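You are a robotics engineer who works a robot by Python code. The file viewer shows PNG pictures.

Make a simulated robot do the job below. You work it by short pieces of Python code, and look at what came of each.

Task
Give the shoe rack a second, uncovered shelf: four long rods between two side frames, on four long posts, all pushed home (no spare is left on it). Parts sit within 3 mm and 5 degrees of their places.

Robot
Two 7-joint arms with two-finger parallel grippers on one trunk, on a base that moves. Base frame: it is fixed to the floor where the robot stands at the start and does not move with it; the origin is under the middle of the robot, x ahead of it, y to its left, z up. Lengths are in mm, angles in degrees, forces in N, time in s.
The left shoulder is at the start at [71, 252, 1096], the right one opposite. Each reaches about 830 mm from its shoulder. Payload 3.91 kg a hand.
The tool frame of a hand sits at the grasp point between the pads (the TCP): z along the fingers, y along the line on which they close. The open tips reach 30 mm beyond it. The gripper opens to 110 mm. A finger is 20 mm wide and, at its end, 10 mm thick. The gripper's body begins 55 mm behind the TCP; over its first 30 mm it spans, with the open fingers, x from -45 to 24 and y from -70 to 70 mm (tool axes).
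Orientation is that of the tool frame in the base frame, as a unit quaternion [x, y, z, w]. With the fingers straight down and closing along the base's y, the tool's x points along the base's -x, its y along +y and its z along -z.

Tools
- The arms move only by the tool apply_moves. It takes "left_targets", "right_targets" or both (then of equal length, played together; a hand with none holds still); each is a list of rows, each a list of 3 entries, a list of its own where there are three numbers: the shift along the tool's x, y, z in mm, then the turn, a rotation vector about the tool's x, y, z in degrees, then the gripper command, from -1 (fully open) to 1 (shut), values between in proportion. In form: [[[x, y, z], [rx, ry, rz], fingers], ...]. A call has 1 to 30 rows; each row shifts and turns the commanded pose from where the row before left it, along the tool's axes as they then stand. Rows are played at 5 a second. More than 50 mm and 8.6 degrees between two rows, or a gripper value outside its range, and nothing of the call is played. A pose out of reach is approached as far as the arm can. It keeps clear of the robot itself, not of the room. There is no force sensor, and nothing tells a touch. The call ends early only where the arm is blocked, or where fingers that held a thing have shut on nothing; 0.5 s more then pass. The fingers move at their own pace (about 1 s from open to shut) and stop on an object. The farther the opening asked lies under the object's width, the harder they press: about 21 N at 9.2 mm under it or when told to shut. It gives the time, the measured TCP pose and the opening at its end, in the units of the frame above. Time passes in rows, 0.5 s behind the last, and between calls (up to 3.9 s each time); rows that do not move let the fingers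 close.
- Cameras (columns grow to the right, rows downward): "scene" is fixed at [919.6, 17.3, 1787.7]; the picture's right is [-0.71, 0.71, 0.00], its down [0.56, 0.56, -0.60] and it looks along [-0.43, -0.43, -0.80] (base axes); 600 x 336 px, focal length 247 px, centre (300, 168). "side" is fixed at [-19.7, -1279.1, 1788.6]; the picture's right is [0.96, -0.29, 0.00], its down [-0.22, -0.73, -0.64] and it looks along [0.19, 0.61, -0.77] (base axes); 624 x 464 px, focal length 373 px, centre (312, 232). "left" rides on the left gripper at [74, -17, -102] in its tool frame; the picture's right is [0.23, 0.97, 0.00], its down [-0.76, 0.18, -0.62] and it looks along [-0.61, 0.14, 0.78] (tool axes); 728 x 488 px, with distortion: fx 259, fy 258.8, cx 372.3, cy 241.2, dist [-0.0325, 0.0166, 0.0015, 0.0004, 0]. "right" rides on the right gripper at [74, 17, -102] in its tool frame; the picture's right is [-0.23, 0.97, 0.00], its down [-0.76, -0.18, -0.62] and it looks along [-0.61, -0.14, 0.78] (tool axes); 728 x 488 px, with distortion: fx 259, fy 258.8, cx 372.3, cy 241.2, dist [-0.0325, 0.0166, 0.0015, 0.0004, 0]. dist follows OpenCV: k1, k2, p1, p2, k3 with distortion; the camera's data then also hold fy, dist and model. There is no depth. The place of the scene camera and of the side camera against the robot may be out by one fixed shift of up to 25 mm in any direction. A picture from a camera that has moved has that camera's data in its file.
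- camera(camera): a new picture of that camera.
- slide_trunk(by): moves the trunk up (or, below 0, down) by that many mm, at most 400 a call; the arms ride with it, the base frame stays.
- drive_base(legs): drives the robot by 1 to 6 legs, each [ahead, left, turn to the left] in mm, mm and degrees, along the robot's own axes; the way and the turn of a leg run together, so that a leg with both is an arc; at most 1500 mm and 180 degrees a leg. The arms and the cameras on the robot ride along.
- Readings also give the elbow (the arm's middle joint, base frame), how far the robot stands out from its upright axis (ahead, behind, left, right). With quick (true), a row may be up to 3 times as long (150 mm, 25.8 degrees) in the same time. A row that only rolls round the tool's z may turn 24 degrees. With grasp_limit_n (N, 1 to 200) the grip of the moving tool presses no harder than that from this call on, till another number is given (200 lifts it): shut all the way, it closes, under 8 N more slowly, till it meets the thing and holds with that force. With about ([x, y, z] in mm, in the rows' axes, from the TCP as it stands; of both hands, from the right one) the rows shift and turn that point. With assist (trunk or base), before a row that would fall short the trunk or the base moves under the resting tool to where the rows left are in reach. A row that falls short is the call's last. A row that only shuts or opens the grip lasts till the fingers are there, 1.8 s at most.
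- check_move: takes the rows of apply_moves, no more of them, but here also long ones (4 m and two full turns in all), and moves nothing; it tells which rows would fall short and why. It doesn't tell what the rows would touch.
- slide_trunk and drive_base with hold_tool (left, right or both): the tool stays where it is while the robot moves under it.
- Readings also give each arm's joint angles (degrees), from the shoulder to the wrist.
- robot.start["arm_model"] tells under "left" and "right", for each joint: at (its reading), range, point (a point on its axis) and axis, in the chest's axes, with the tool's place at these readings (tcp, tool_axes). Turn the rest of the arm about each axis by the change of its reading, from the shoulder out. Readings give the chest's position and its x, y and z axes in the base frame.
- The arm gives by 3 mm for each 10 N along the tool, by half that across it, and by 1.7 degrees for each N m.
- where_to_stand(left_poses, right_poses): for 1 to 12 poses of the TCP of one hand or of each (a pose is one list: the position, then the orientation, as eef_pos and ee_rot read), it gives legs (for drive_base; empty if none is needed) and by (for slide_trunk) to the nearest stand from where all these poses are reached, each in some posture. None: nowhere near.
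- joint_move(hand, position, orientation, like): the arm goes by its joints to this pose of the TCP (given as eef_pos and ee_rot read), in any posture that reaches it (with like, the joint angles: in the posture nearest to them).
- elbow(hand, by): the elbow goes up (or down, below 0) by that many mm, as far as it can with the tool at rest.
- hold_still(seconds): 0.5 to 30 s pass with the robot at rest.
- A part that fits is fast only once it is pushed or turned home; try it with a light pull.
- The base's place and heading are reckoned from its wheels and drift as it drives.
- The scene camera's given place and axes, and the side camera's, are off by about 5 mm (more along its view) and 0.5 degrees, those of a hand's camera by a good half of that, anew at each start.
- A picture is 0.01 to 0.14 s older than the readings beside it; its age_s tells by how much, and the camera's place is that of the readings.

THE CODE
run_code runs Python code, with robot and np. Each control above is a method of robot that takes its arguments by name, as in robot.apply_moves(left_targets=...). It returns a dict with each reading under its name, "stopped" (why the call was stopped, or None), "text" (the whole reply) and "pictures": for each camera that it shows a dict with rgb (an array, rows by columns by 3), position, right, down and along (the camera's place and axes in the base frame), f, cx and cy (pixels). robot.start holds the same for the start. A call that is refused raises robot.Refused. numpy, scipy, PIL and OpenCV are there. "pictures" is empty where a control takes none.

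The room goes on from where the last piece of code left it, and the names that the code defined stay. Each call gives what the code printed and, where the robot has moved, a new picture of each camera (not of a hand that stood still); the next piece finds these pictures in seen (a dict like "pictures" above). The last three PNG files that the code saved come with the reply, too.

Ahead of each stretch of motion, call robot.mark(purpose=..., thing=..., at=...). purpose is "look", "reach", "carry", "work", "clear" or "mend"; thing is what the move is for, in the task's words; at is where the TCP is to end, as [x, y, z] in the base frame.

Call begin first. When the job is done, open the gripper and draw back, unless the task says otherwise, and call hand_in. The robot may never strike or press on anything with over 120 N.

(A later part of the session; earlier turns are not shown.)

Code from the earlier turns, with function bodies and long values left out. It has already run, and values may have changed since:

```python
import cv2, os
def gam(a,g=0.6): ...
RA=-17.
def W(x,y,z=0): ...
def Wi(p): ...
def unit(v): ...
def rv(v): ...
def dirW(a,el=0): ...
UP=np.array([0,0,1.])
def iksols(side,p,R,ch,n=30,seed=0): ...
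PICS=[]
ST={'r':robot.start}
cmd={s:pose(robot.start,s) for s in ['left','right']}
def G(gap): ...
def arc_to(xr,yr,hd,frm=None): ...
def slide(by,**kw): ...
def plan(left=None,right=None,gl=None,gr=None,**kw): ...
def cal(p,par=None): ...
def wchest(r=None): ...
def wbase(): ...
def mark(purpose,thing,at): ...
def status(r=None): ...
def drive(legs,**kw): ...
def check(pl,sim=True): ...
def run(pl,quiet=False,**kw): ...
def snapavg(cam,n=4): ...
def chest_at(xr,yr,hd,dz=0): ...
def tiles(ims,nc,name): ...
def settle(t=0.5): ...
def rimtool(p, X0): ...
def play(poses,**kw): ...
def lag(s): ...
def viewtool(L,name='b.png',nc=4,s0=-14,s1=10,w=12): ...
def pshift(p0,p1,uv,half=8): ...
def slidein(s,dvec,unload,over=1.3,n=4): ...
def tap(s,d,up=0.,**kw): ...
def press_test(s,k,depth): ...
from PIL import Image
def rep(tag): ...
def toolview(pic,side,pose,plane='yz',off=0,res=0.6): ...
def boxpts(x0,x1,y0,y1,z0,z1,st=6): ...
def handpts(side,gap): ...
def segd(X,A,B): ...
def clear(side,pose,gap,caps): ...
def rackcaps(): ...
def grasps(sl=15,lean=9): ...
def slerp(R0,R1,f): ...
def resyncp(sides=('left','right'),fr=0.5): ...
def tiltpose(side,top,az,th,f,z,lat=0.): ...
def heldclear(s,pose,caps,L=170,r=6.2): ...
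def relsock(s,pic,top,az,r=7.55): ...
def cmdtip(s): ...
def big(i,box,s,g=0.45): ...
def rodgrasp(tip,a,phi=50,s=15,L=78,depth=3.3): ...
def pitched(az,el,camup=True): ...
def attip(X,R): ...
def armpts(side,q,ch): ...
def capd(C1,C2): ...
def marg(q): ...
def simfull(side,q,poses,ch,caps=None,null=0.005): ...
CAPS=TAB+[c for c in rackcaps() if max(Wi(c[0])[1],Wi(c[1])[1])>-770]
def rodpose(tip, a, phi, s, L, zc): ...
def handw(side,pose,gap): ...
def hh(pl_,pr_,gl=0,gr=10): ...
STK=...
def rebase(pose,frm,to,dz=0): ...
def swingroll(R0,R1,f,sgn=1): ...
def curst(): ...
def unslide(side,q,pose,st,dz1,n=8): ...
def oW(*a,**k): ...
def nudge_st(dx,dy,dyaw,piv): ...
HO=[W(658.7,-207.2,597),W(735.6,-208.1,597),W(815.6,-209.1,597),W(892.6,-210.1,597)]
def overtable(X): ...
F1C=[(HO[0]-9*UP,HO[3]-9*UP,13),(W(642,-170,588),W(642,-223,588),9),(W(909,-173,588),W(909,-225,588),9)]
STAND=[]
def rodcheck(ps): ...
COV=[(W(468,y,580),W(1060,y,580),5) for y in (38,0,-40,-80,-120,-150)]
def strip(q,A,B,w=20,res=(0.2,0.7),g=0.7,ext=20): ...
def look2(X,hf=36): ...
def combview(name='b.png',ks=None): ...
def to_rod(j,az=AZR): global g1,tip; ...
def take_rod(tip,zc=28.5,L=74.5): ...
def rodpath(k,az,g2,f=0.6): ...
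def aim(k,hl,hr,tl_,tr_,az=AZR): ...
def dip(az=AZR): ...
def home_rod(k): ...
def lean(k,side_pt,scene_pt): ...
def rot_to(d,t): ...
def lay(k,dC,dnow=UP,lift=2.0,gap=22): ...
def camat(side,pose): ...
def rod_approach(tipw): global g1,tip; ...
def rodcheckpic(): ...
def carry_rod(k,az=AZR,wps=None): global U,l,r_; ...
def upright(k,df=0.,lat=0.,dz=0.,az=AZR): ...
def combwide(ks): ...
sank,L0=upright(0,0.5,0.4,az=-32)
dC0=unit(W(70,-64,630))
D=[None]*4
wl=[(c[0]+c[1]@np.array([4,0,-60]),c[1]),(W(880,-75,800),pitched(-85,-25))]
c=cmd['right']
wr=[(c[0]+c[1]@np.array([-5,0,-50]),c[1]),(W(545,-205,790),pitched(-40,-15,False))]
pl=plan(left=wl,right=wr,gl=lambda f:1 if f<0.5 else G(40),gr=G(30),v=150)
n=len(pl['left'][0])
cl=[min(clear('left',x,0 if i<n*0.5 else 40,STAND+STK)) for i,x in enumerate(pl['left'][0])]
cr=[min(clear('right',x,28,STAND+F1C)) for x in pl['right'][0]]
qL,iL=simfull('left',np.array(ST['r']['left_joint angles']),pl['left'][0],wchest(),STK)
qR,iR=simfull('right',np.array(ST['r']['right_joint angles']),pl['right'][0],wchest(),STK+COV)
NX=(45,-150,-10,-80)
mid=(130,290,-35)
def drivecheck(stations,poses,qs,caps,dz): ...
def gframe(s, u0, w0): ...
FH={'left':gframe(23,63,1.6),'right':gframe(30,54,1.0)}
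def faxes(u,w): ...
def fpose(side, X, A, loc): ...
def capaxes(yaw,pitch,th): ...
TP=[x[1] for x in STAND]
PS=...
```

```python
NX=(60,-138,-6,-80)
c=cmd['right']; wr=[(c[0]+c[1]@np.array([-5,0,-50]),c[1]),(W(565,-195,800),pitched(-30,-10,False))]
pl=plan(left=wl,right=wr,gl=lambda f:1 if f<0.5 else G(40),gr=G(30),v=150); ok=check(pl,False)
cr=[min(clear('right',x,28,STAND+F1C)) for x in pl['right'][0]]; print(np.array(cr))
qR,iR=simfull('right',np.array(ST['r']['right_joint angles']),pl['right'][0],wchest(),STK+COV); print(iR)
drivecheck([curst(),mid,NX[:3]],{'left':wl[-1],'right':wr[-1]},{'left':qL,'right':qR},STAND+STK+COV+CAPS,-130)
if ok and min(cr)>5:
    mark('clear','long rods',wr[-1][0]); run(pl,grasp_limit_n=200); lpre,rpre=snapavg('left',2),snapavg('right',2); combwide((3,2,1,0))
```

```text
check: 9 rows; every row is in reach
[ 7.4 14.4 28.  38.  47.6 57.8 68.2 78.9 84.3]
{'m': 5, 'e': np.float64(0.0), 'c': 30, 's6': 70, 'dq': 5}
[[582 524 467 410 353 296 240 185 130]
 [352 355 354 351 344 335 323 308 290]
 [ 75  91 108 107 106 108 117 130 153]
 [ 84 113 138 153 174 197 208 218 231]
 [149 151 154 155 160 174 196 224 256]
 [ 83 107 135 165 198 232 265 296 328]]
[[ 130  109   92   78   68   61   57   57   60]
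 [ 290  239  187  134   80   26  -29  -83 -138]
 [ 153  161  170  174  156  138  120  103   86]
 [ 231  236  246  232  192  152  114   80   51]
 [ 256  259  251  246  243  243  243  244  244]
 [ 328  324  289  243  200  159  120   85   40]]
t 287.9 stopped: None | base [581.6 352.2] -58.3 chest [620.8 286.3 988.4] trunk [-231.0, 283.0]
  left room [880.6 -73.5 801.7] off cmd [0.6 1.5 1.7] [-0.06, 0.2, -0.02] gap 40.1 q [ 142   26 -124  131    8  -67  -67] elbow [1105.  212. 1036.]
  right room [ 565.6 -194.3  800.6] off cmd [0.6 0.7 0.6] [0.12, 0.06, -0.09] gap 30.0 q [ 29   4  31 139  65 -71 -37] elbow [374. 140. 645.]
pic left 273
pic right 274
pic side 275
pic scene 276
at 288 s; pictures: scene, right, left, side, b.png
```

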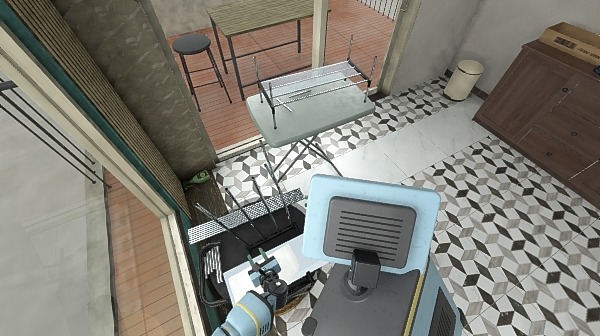

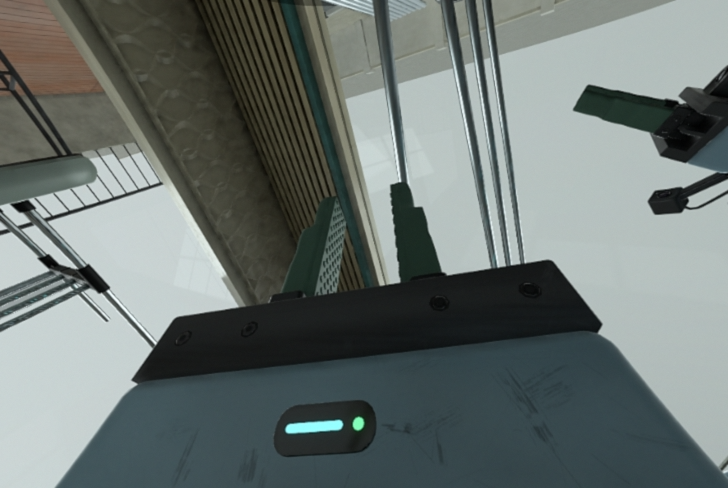

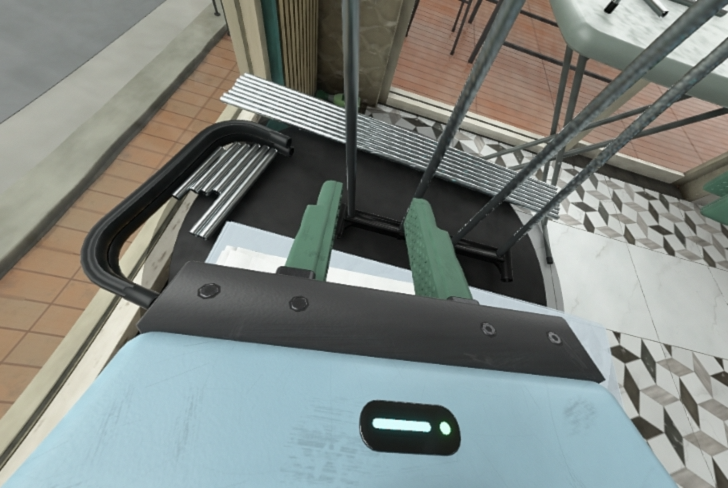

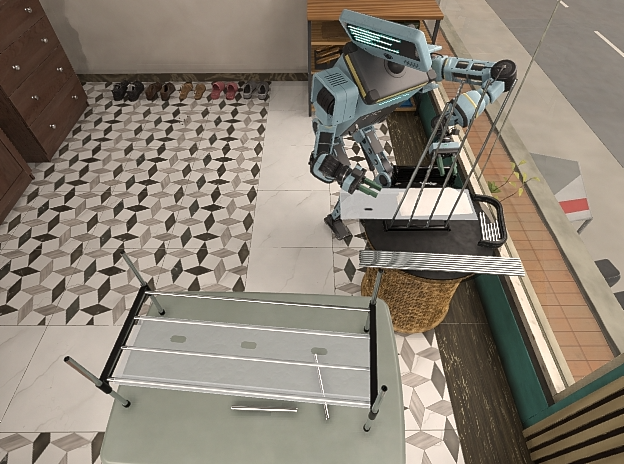

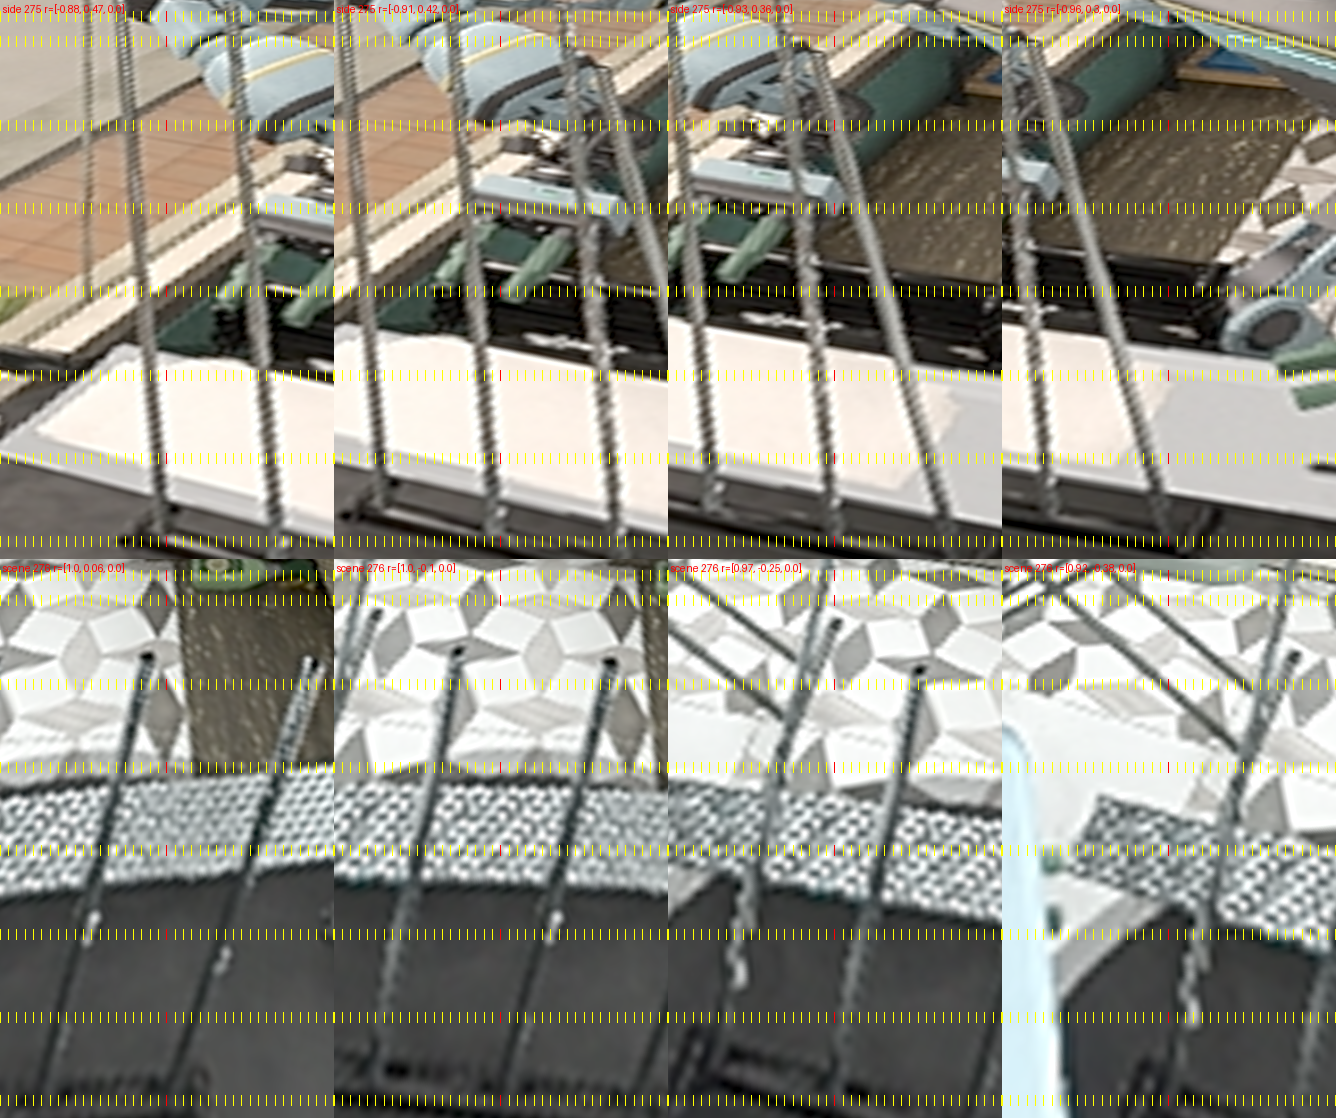

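```python
mark('reach','side frame',W(740,80,680)); slide(50)
b=wbase(); m_=W(*mid[:2]); legs=[arc_to(*mid,frm=b),arc_to(*NX[:3],frm=(m_[0],m_[1],mid[2]+RA))]; print(legs)
r=drive(legs); l,r_,sd,sc=snapavg('left',2),snapavg('right',2),snapavg('side',2),snapavg('scene',2)
tiles([oW(cal(i),585,440,1180,-460,60,1.0,g=0.55) for i in (l['id'],273)],2,'a.png')
```

```text
t 289.1 stopped: None | base [581.6 352.2] -58.3 chest [ 615.8  293.8 1032.3] trunk [-281.0, 233.0]
  left room [881.6 -73.9 849.7] off cmd [0. 0. 0.] [0.0, 0.0, 0.0] gap 40.1 q [ 117   34 -101  129   10  -68  -92] elbow [1127.  252.  979.]
  right room [ 566.2 -194.7  849.3] off cmd [0. 0. 0.] [0.0, 0.0, 0.0] gap 30.0 q [ 14  35  18 138  62 -39 -16] elbow [203. 103. 762.]
[[-266.6278359998411, -373.5854411388847, 23.278893184653725], [85.22855238370654, -429.985331548262, 29.0]]
t 302.1 stopped: stopped in leg 2: the robot was blocked; the commanded pose is now the measured one | base [ 61.2 -90.4] -8.7 chest [ 129.9 -102.2 1032.6] trunk [-281.0, 233.0]
  left room [ 582.3 -137.6  850.6] off cmd [0. 0. 0.] [0.0, 0.0, 0.0] gap 40.1 q [ 117   34 -101  129   10  -68  -91] elbow [494. 263. 979.]
  right room [ 469.1 -455.9  849.5] off cmd [0. 0. 0.] [0.0, 0.0, 0.0] gap 30.0 q [ 14  35  18 138  62 -39 -17] elbow [   8. -537.  759.]
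['stopped in leg 2: the robot was blocked; the commanded pose is now the measured one']
pic left 277
pic right 278
pic side 279
pic scene 280
at 302 s; pictures: scene, right, left, side, a.png
```

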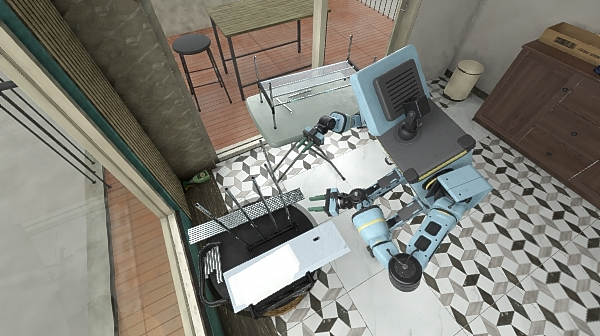

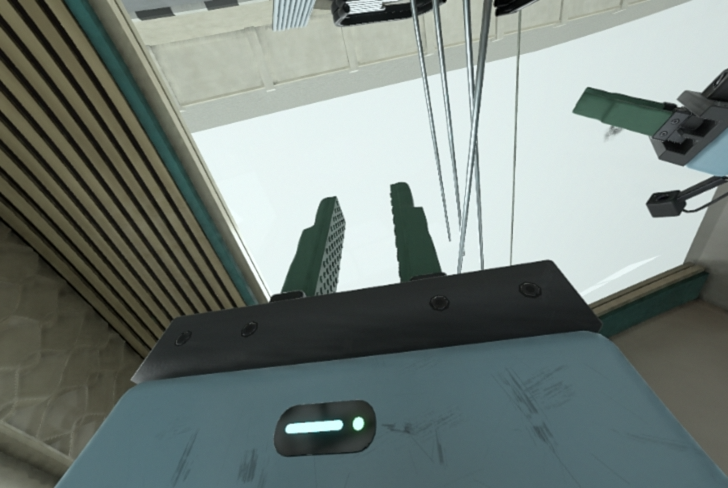

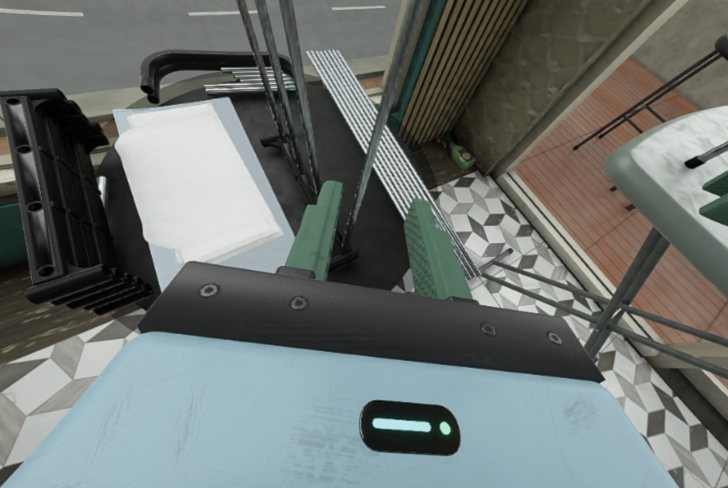

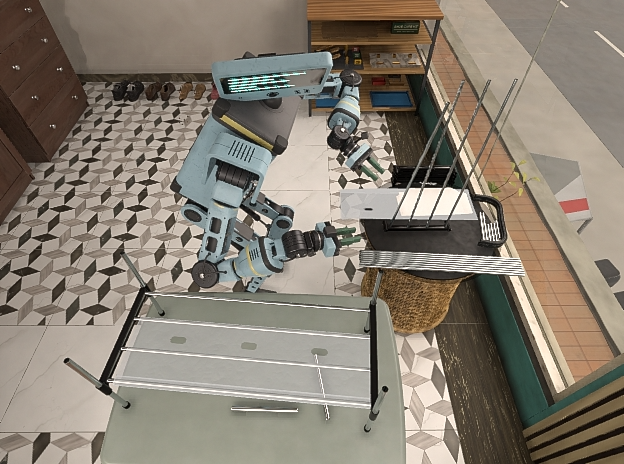

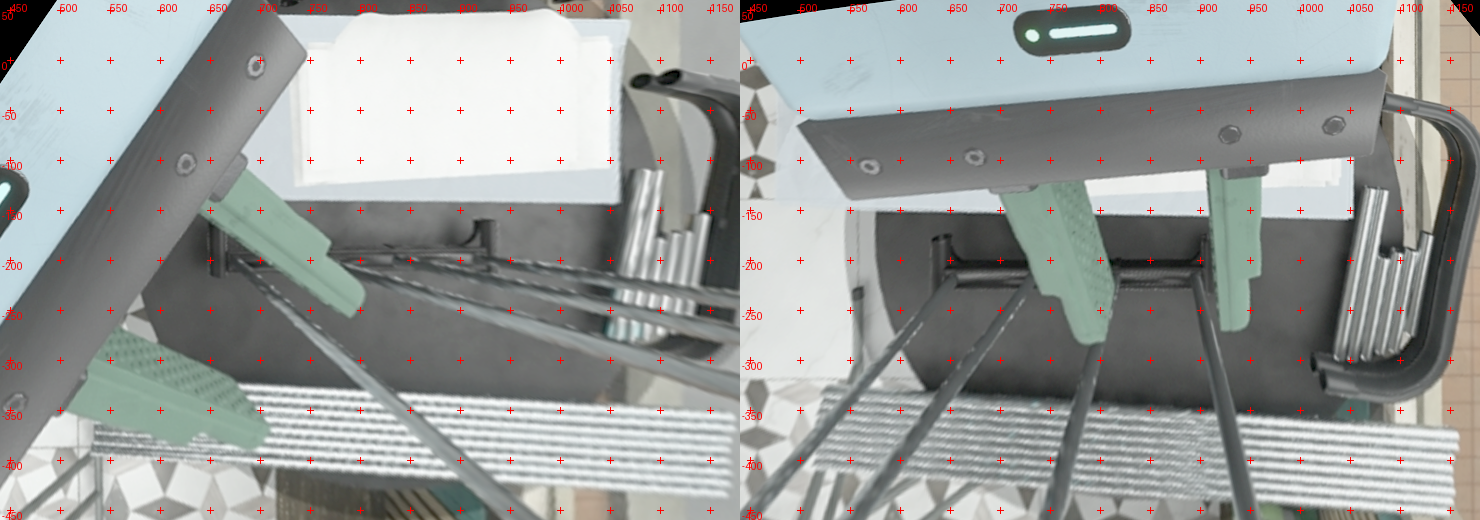

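```python
import inspect
import dis, types
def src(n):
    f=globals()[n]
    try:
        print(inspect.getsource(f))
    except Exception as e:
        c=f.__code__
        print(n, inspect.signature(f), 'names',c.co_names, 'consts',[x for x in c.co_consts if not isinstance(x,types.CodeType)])
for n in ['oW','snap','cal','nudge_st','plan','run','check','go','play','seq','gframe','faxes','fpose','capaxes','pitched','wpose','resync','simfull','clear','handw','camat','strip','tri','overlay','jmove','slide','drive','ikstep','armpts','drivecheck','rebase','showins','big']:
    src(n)
```

```text
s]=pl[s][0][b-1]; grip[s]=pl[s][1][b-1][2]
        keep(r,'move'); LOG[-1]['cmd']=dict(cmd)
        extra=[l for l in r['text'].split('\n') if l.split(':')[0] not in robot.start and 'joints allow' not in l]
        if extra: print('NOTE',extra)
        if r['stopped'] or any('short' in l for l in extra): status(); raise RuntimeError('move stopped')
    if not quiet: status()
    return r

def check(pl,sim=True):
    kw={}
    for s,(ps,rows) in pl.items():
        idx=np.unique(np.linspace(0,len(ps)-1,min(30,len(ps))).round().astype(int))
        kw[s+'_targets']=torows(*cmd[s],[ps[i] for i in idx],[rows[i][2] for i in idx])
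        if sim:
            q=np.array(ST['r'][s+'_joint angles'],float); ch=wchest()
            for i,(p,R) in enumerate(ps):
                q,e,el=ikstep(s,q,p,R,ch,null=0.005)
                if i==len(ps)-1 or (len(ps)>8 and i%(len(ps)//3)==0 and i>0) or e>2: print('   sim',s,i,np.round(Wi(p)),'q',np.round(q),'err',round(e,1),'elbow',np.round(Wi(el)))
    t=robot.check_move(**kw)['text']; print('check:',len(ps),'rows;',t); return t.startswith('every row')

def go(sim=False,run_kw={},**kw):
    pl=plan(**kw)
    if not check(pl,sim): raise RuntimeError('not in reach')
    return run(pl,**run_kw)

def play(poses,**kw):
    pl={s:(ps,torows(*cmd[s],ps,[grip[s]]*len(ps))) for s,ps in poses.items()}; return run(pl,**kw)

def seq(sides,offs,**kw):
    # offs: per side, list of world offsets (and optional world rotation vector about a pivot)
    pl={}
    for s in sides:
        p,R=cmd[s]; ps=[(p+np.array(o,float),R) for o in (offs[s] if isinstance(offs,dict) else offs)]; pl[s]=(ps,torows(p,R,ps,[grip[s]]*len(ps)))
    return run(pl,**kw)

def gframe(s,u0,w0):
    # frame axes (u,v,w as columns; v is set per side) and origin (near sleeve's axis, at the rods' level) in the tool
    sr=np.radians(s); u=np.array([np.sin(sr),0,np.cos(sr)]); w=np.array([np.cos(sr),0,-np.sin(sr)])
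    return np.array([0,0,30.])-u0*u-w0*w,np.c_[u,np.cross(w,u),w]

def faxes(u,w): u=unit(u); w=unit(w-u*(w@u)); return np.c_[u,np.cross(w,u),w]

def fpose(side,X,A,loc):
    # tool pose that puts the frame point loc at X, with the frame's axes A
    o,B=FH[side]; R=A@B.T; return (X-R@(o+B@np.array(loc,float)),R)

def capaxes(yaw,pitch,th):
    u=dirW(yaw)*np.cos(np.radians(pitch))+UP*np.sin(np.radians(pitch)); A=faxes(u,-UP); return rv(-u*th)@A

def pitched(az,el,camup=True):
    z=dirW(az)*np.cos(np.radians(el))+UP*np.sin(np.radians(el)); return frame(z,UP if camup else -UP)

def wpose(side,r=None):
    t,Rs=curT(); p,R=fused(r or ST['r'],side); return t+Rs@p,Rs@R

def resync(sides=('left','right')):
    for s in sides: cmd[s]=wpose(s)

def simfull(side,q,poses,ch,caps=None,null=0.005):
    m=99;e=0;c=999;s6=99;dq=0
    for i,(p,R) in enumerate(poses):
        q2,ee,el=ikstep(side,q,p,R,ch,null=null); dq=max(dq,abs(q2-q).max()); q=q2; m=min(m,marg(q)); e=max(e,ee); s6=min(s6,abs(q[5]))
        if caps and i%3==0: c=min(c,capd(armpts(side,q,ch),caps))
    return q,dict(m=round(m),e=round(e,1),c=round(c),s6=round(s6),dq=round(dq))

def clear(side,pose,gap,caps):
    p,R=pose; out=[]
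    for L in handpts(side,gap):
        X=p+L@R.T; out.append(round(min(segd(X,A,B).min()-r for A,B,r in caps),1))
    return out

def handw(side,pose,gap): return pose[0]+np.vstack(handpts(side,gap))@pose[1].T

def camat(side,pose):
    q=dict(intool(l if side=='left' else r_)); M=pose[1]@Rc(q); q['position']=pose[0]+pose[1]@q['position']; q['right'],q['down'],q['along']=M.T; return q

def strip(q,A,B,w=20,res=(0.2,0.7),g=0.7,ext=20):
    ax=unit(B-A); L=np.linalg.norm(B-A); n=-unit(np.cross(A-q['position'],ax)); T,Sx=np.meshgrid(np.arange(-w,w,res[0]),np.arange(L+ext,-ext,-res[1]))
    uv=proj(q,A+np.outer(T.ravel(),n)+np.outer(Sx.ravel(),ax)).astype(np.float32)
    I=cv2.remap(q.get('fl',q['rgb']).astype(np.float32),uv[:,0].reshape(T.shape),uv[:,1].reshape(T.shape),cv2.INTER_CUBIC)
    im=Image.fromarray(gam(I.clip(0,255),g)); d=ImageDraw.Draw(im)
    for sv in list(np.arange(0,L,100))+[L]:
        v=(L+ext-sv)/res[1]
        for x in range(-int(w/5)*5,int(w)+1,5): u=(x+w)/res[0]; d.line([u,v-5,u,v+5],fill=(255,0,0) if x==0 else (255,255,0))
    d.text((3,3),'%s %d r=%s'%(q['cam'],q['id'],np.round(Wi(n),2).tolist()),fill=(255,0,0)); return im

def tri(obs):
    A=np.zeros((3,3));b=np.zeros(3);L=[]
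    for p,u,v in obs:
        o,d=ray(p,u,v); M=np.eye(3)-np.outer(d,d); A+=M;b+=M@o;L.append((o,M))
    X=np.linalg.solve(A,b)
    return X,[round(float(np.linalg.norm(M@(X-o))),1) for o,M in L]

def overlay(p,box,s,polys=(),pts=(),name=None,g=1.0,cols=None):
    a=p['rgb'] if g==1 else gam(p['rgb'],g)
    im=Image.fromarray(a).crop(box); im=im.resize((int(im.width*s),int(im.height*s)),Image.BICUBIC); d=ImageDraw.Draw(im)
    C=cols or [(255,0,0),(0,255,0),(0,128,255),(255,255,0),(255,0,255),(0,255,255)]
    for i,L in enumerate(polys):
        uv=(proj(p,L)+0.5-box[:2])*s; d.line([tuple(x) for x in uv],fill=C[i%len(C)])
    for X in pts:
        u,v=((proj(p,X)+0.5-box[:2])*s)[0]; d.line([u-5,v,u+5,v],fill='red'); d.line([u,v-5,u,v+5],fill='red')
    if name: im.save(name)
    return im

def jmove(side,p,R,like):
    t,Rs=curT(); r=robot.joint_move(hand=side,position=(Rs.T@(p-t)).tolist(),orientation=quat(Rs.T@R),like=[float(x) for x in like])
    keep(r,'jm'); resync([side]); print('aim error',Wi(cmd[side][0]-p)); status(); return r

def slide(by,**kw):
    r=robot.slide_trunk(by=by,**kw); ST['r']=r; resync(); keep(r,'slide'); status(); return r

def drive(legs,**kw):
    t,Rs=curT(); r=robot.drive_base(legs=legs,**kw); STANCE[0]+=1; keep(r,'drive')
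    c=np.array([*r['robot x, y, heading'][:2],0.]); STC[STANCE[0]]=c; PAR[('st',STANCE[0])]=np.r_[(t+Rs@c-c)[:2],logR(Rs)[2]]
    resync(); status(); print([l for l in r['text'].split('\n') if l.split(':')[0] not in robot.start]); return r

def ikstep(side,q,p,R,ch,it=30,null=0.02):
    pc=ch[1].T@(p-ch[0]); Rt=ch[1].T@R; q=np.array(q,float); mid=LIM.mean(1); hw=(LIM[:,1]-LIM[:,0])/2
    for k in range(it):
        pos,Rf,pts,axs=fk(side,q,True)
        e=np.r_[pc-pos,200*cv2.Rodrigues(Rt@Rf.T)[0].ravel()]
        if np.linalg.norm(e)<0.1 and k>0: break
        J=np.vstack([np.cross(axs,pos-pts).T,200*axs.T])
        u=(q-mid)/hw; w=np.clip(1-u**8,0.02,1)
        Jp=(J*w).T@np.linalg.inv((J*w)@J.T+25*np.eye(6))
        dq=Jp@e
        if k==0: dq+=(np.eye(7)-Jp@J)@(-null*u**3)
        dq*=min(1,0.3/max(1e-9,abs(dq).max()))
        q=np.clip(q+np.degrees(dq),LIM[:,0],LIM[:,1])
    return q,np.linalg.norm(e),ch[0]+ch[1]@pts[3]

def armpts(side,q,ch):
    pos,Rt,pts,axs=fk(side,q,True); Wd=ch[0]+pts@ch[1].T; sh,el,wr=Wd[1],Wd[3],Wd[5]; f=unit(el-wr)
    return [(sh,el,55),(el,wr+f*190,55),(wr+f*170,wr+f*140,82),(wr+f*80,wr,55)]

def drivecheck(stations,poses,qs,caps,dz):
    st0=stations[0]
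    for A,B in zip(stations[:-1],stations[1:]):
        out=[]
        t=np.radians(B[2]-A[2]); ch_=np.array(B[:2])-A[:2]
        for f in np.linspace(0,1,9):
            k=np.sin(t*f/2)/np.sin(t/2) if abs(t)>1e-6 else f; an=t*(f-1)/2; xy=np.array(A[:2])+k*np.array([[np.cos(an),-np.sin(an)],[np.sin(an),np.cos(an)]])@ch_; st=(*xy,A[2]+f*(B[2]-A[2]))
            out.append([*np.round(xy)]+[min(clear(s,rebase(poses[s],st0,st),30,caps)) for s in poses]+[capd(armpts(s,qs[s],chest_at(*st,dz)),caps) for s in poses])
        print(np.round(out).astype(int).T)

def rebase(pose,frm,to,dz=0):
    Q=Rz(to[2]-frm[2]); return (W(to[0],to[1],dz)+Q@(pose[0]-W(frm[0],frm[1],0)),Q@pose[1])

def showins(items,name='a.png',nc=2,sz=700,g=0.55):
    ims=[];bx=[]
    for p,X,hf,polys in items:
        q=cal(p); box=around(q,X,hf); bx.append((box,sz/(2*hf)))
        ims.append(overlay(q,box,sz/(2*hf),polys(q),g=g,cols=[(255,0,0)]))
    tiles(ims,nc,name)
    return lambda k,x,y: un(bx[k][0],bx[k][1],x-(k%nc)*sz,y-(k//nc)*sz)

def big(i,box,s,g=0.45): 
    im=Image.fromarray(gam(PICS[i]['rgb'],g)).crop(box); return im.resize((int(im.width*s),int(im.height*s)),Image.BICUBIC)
at 302 s; pictures: none, as the robot has not moved
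```

```python
sc=snapavg('scene',4); sd=snapavg('side',4); l=snapavg('left',4); r_=snapavg('right',2)
print(sc['id'],sd['id'],l['id'],r_['id'])
Image.fromarray(gam(sc['rgb'],0.7)).resize((1800,1008),Image.BICUBIC).save('a.png')
Image.fromarray(gam(sd['rgb'],0.7)).resize((1560,1160),Image.BICUBIC).save('b.png')
Image.fromarray(gam(l['rgb'],0.6)).resize((1456,976),Image.BICUBIC).save('c.png')
status()
```

```text
pic scene 281
pic side 282
pic left 283
pic right 284
281 282 283 284
t 302.1 stopped: stopped in leg 2: the robot was blocked; the commanded pose is now the measured one | base [ 61.2 -90.4] -8.7 chest [ 129.9 -102.2 1032.6] trunk [-281.0, 233.0]
  left room [ 582.3 -137.6  850.6] off cmd [0. 0. 0.] [0.0, 0.0, 0.0] gap 40.1 q [ 117   34 -101  129   10  -68  -91] elbow [494. 263. 979.]
  right room [ 469.1 -455.9  849.5] off cmd [0. 0. 0.] [0.0, 0.0, 0.0] gap 30.0 q [ 14  35  18 138  62 -39 -17] elbow [   8. -537.  759.]
at 302 s; pictures: a.png, b.png, c.png
```

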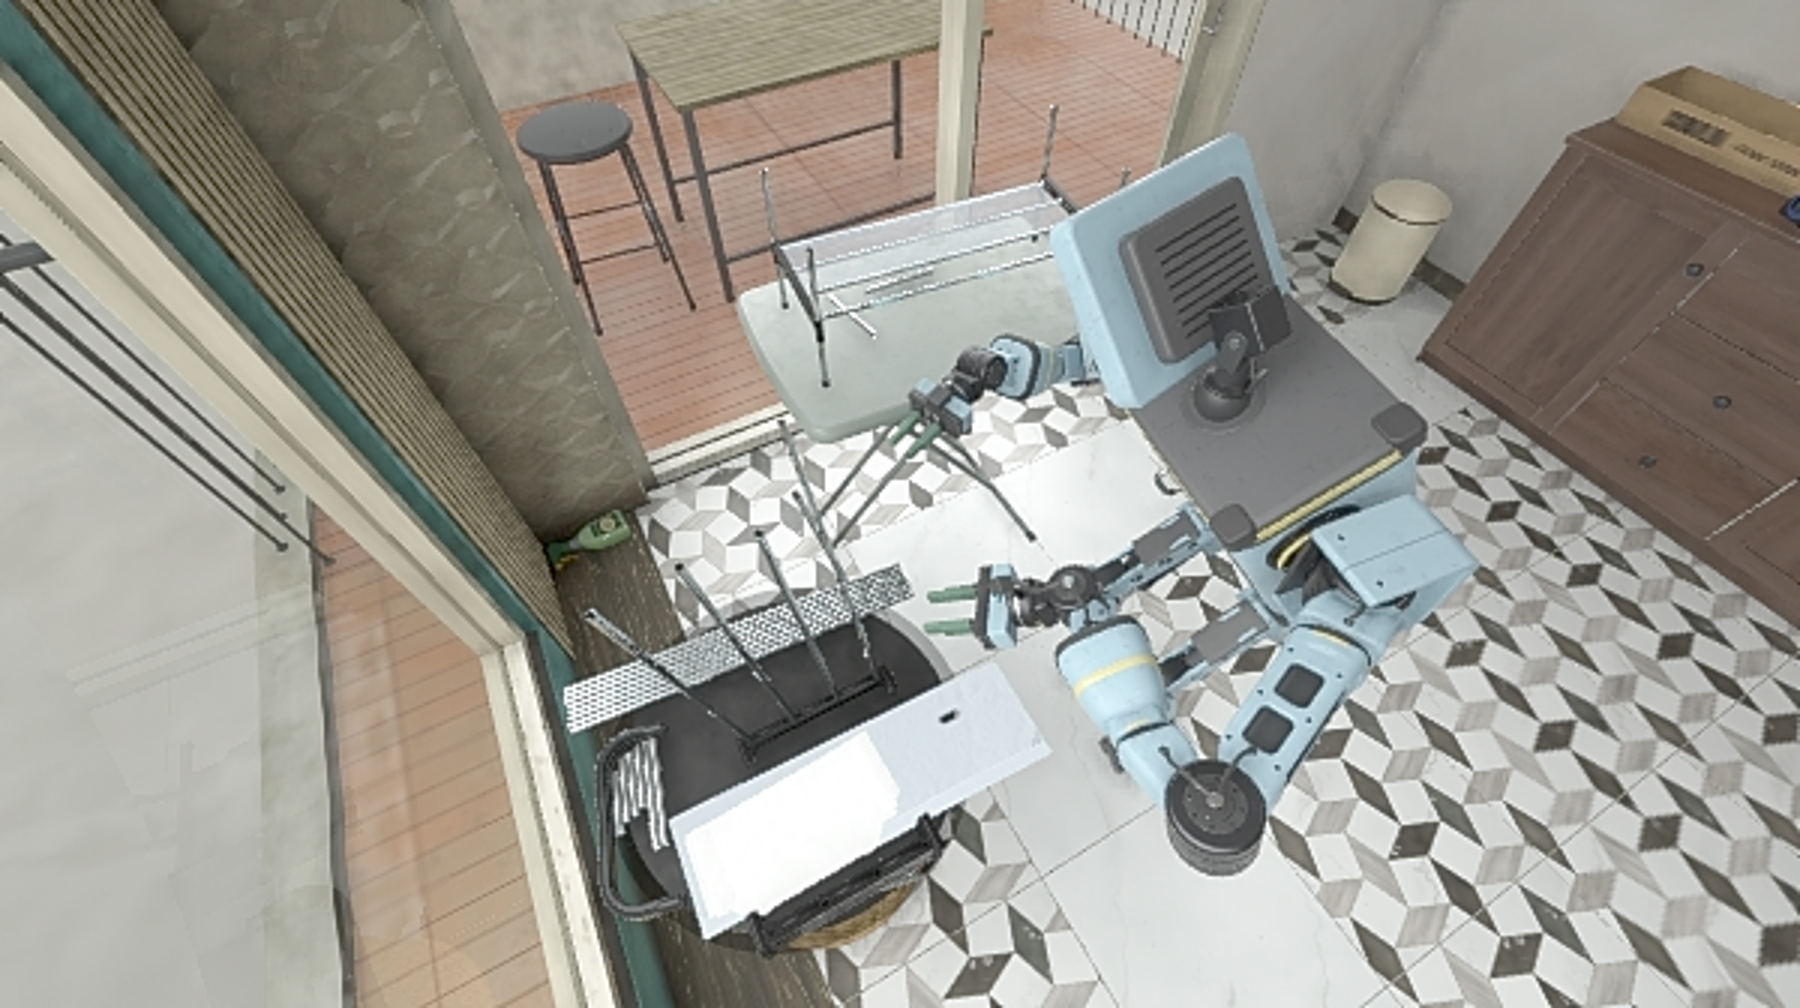

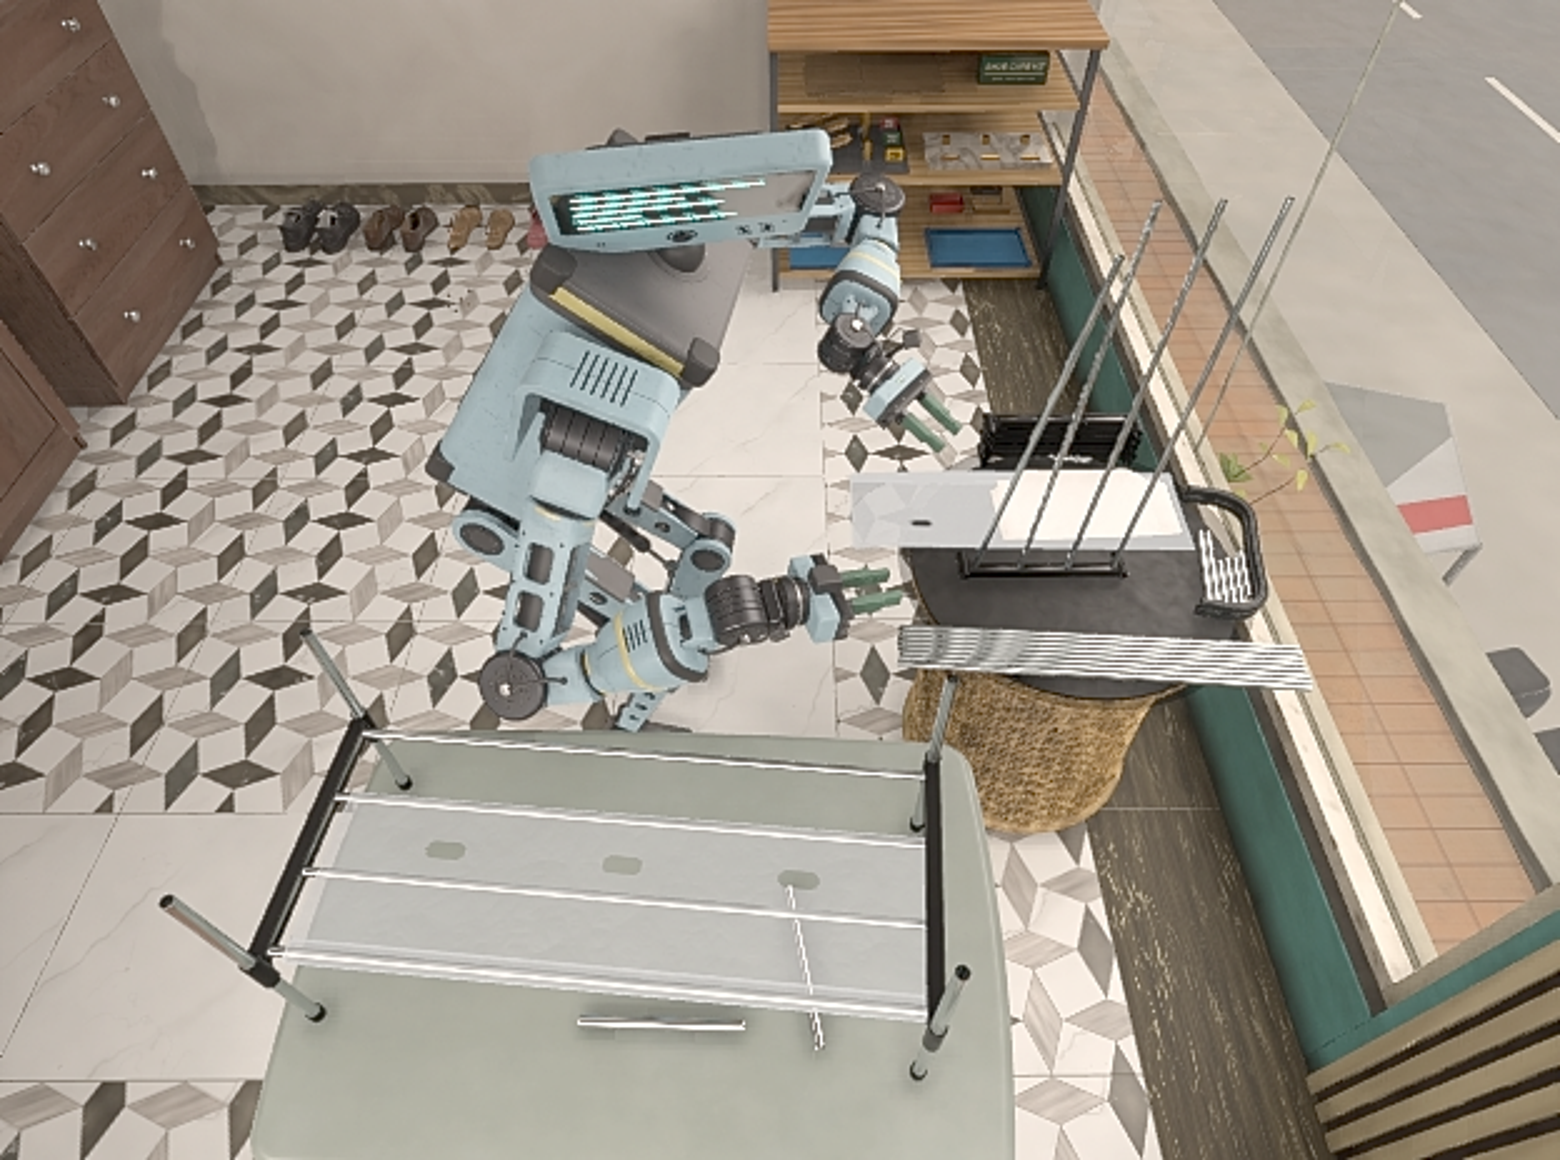

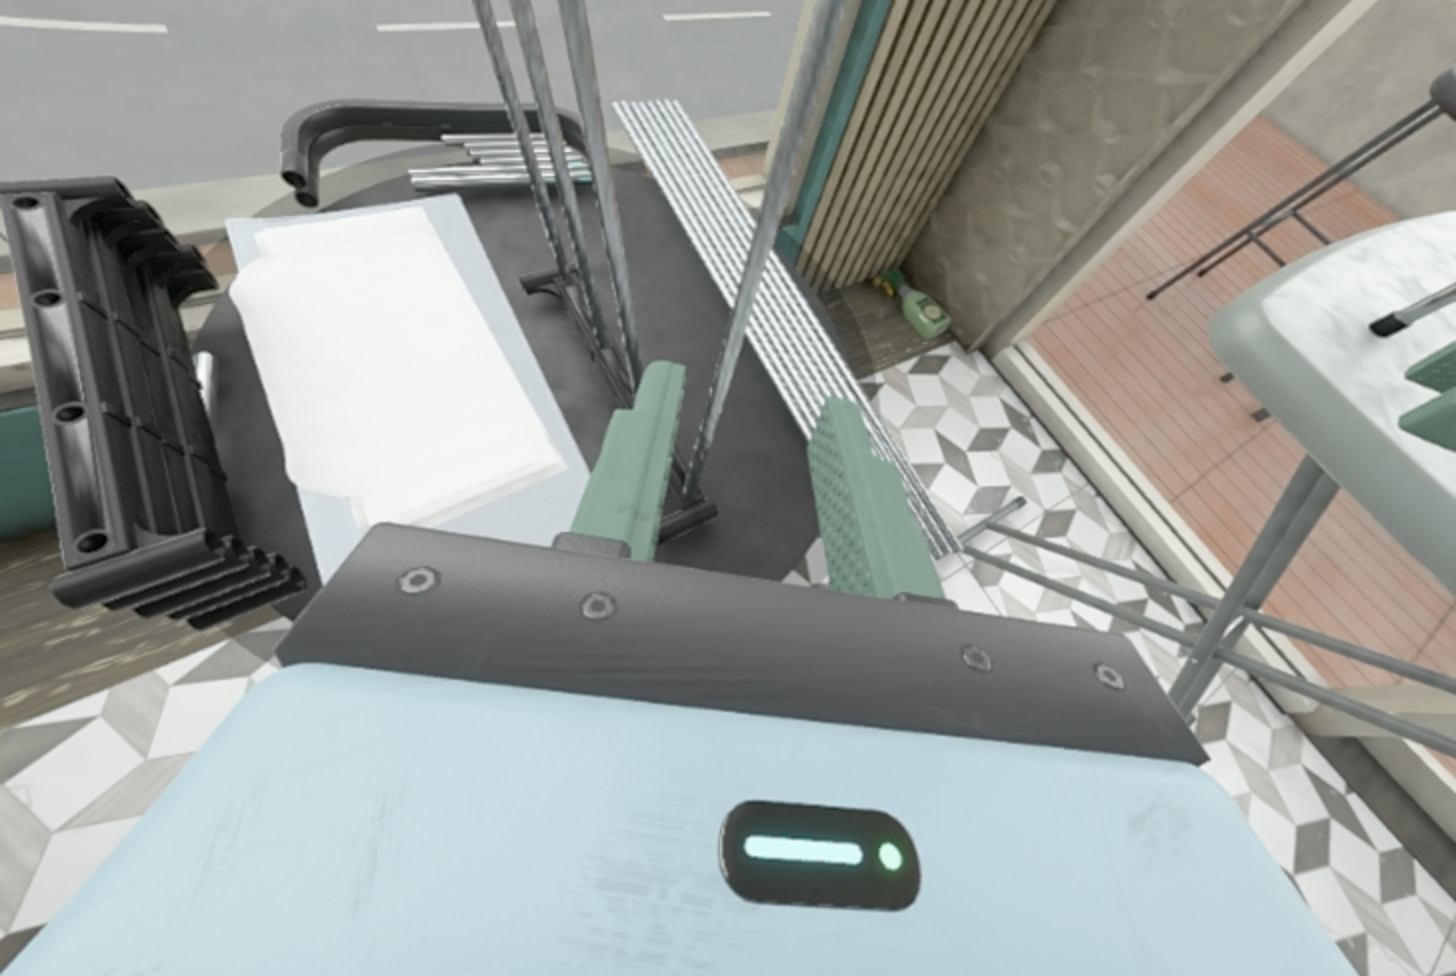

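```python
print([(p['id'],p['cam'],p['tag'],p['stance']) for p in PICS[255:]])
sides=[p for p in PICS if p['cam']=='side']
print([p['id'] for p in sides])
prev=[p for p in sides if p['stance']==4][-1]; first=sides[0]
def pc(a,b,box):
    A=cv2.cvtColor(a['rgb'],cv2.COLOR_RGB2GRAY).astype(np.float32); B=cv2.cvtColor(b['rgb'],cv2.COLOR_RGB2GRAY).astype(np.float32)
    x0,y0,x1,y1=box; M=np.eye(2,3,dtype=np.float32)
    try:
        c,M=cv2.findTransformECC(A[y0:y1,x0:x1],B[y0:y1,x0:x1],M,cv2.MOTION_TRANSLATION,(3,100,1e-6),None,1)
        return round(c,3),np.round(M[:,2],2)
    except Exception as e: return None
for nm,box in [('rack FL',(350,380,395,440)),('rack FR',(90,365,140,415)),('table edge',(385,330,412,440))]:
    print(nm,prev['id'],pc(prev,sd,box),first['id'],pc(first,sd,box))
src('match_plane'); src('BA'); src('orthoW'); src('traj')
```

```text
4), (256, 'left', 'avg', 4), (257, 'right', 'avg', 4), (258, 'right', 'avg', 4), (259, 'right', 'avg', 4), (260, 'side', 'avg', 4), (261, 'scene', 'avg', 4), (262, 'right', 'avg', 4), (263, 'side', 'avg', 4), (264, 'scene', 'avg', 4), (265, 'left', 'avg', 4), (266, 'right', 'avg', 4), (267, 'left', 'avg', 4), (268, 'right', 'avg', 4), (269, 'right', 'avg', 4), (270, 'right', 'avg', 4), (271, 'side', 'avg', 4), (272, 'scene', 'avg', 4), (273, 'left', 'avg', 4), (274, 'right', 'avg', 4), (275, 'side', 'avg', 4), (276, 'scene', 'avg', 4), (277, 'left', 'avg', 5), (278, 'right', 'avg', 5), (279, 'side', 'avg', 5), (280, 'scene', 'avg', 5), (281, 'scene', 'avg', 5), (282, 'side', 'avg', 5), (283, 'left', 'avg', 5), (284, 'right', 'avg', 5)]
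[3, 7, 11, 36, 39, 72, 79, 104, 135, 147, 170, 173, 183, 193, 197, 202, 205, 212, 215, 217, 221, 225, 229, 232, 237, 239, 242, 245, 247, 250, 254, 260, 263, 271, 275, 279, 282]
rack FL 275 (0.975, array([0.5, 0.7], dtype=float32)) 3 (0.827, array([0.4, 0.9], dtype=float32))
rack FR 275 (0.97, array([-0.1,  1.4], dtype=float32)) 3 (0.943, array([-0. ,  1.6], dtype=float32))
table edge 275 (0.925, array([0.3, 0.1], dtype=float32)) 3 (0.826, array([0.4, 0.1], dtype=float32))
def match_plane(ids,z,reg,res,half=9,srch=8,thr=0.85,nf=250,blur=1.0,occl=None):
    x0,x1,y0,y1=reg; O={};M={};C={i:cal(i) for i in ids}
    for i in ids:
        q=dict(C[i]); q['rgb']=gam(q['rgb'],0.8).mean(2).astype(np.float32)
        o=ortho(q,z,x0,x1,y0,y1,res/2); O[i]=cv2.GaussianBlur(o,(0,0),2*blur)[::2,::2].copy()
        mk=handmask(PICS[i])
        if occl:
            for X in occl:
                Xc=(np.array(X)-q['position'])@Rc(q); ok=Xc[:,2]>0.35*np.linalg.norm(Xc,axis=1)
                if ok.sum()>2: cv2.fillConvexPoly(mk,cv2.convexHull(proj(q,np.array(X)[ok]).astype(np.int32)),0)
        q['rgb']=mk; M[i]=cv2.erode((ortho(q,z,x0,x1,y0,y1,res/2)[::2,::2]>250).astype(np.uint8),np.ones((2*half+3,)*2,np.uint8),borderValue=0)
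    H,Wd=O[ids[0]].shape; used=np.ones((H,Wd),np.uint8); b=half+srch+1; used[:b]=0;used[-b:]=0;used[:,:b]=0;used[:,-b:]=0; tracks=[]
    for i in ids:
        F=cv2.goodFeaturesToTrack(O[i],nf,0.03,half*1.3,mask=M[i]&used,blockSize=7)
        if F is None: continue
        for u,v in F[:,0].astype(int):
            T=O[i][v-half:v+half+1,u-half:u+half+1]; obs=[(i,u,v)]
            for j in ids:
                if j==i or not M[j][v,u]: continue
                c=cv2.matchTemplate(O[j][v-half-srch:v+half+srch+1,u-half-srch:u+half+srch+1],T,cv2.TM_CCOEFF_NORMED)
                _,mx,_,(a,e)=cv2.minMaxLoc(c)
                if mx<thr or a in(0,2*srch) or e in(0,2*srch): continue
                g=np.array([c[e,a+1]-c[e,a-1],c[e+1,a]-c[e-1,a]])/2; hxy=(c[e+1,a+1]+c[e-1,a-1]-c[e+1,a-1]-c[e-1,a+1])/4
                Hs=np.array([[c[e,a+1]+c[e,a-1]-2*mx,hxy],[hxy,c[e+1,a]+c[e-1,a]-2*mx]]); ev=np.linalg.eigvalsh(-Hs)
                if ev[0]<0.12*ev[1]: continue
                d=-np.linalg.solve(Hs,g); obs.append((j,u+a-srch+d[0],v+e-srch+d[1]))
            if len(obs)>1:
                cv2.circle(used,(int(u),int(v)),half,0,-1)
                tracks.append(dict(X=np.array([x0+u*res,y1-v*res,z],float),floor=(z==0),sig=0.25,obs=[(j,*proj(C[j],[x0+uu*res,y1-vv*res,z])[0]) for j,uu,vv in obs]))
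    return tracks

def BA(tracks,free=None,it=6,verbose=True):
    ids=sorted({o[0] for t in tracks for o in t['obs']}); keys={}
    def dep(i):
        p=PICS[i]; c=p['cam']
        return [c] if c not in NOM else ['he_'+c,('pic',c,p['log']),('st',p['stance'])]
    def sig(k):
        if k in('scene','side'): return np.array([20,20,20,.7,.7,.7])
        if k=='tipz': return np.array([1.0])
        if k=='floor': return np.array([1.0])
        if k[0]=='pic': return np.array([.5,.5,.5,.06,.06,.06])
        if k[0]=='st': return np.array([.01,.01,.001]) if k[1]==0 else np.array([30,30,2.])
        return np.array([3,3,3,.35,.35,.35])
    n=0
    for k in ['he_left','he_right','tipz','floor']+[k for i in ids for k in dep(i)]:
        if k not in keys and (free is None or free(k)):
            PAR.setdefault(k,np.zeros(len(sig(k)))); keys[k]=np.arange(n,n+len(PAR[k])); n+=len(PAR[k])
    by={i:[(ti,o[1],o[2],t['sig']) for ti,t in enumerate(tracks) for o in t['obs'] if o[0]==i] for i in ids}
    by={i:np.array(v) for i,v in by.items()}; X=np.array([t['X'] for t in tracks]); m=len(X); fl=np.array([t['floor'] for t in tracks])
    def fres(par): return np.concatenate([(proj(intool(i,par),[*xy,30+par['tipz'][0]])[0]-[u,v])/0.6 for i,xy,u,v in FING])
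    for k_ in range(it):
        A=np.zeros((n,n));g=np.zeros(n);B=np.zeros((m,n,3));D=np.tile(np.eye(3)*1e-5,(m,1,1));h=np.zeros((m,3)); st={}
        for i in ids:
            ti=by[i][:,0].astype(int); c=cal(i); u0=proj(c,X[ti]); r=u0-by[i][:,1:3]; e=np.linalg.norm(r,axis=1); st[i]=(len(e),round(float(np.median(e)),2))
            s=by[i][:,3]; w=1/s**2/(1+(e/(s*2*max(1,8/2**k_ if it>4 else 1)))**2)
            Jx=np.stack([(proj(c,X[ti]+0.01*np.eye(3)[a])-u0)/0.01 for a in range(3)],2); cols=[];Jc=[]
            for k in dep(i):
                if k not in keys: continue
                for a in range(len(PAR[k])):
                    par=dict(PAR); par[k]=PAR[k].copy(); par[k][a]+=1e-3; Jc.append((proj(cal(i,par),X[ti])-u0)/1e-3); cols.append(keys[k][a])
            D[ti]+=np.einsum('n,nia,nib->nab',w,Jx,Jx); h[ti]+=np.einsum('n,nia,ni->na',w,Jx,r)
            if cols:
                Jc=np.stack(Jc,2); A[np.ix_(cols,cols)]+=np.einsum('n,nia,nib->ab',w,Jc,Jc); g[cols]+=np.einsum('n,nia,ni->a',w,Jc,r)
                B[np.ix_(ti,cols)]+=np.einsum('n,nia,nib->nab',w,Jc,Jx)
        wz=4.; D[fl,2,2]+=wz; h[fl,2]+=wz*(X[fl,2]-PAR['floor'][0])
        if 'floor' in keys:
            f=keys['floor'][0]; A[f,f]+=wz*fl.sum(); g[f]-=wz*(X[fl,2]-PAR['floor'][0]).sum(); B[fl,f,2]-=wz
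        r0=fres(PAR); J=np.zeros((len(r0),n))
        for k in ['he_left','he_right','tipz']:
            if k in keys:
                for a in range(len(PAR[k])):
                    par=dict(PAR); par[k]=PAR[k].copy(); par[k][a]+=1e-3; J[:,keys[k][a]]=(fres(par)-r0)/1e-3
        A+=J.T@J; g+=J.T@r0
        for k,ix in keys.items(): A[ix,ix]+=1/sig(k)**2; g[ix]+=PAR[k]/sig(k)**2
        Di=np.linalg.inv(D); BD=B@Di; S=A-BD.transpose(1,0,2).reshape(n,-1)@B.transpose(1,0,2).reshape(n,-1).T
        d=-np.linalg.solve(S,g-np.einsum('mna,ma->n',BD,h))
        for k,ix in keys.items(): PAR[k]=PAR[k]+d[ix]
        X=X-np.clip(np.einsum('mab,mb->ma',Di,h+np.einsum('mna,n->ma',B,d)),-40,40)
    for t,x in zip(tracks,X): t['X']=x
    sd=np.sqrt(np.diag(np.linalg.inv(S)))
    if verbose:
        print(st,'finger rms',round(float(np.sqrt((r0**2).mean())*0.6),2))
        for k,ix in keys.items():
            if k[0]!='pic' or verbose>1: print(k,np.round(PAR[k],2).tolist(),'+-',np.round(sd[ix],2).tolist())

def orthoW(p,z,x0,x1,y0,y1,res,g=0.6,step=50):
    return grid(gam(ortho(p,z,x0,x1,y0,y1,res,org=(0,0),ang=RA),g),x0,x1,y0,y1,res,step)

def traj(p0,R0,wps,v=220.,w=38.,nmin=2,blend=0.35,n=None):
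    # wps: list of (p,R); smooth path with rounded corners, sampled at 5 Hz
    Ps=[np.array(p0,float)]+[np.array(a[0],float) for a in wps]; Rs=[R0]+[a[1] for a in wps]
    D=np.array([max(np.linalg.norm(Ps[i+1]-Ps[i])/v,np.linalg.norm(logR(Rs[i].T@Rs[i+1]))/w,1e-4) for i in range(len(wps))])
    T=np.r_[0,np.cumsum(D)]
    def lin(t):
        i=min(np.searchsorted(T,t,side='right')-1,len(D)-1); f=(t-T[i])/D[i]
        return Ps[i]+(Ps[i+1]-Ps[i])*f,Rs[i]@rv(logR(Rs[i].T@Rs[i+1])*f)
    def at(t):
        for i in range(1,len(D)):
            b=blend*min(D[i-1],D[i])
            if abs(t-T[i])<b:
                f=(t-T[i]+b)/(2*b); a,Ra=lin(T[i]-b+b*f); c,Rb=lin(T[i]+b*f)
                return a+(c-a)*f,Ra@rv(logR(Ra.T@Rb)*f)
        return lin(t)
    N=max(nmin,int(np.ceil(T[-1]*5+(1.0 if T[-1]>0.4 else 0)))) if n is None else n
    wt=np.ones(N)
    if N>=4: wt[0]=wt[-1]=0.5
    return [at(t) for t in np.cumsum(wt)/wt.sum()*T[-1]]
at 302 s; pictures: none, as the robot has not moved
```

```python
nudge_st(-11,-8,-1.0,W(650,-210,0))
a=oW(cal(283),590,600,1150,-480,150,0.8); b=oW(cal(273),590,600,1150,-480,150,0.8)
tiles([a,b],2,'a.png')
Image.fromarray(gam(PICS[284]['rgb'],0.6)).resize((1456,976),Image.BICUBIC).save('b.png')
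Image.fromarray(gam(PICS[273]['rgb'],0.6)).resize((1456,976),Image.BICUBIC).save('c.png')
status()
```

```text
t 302.1 stopped: stopped in leg 2: the robot was blocked; the commanded pose is now the measured one | base [ 52.4 -88.2] -9.7 chest [ 120.8 -101.2 1032.6] trunk [-281.0, 233.0]
  left room [ 572.5 -144.4  850.6] off cmd [0. 0. 0.] [0.0, -0.0, 0.0] gap 40.1 q [ 117   34 -101  129   10  -68  -91] elbow [491. 258. 979.]
  right room [ 453.8 -460.7  849.5] off cmd [ 0. -0.  0.] [-0.0, 0.0, -0.0] gap 30.0 q [ 14  35  18 138  62 -39 -17] elbow [  -8. -534.  759.]
at 302 s; pictures: a.png, b.png, c.png
```

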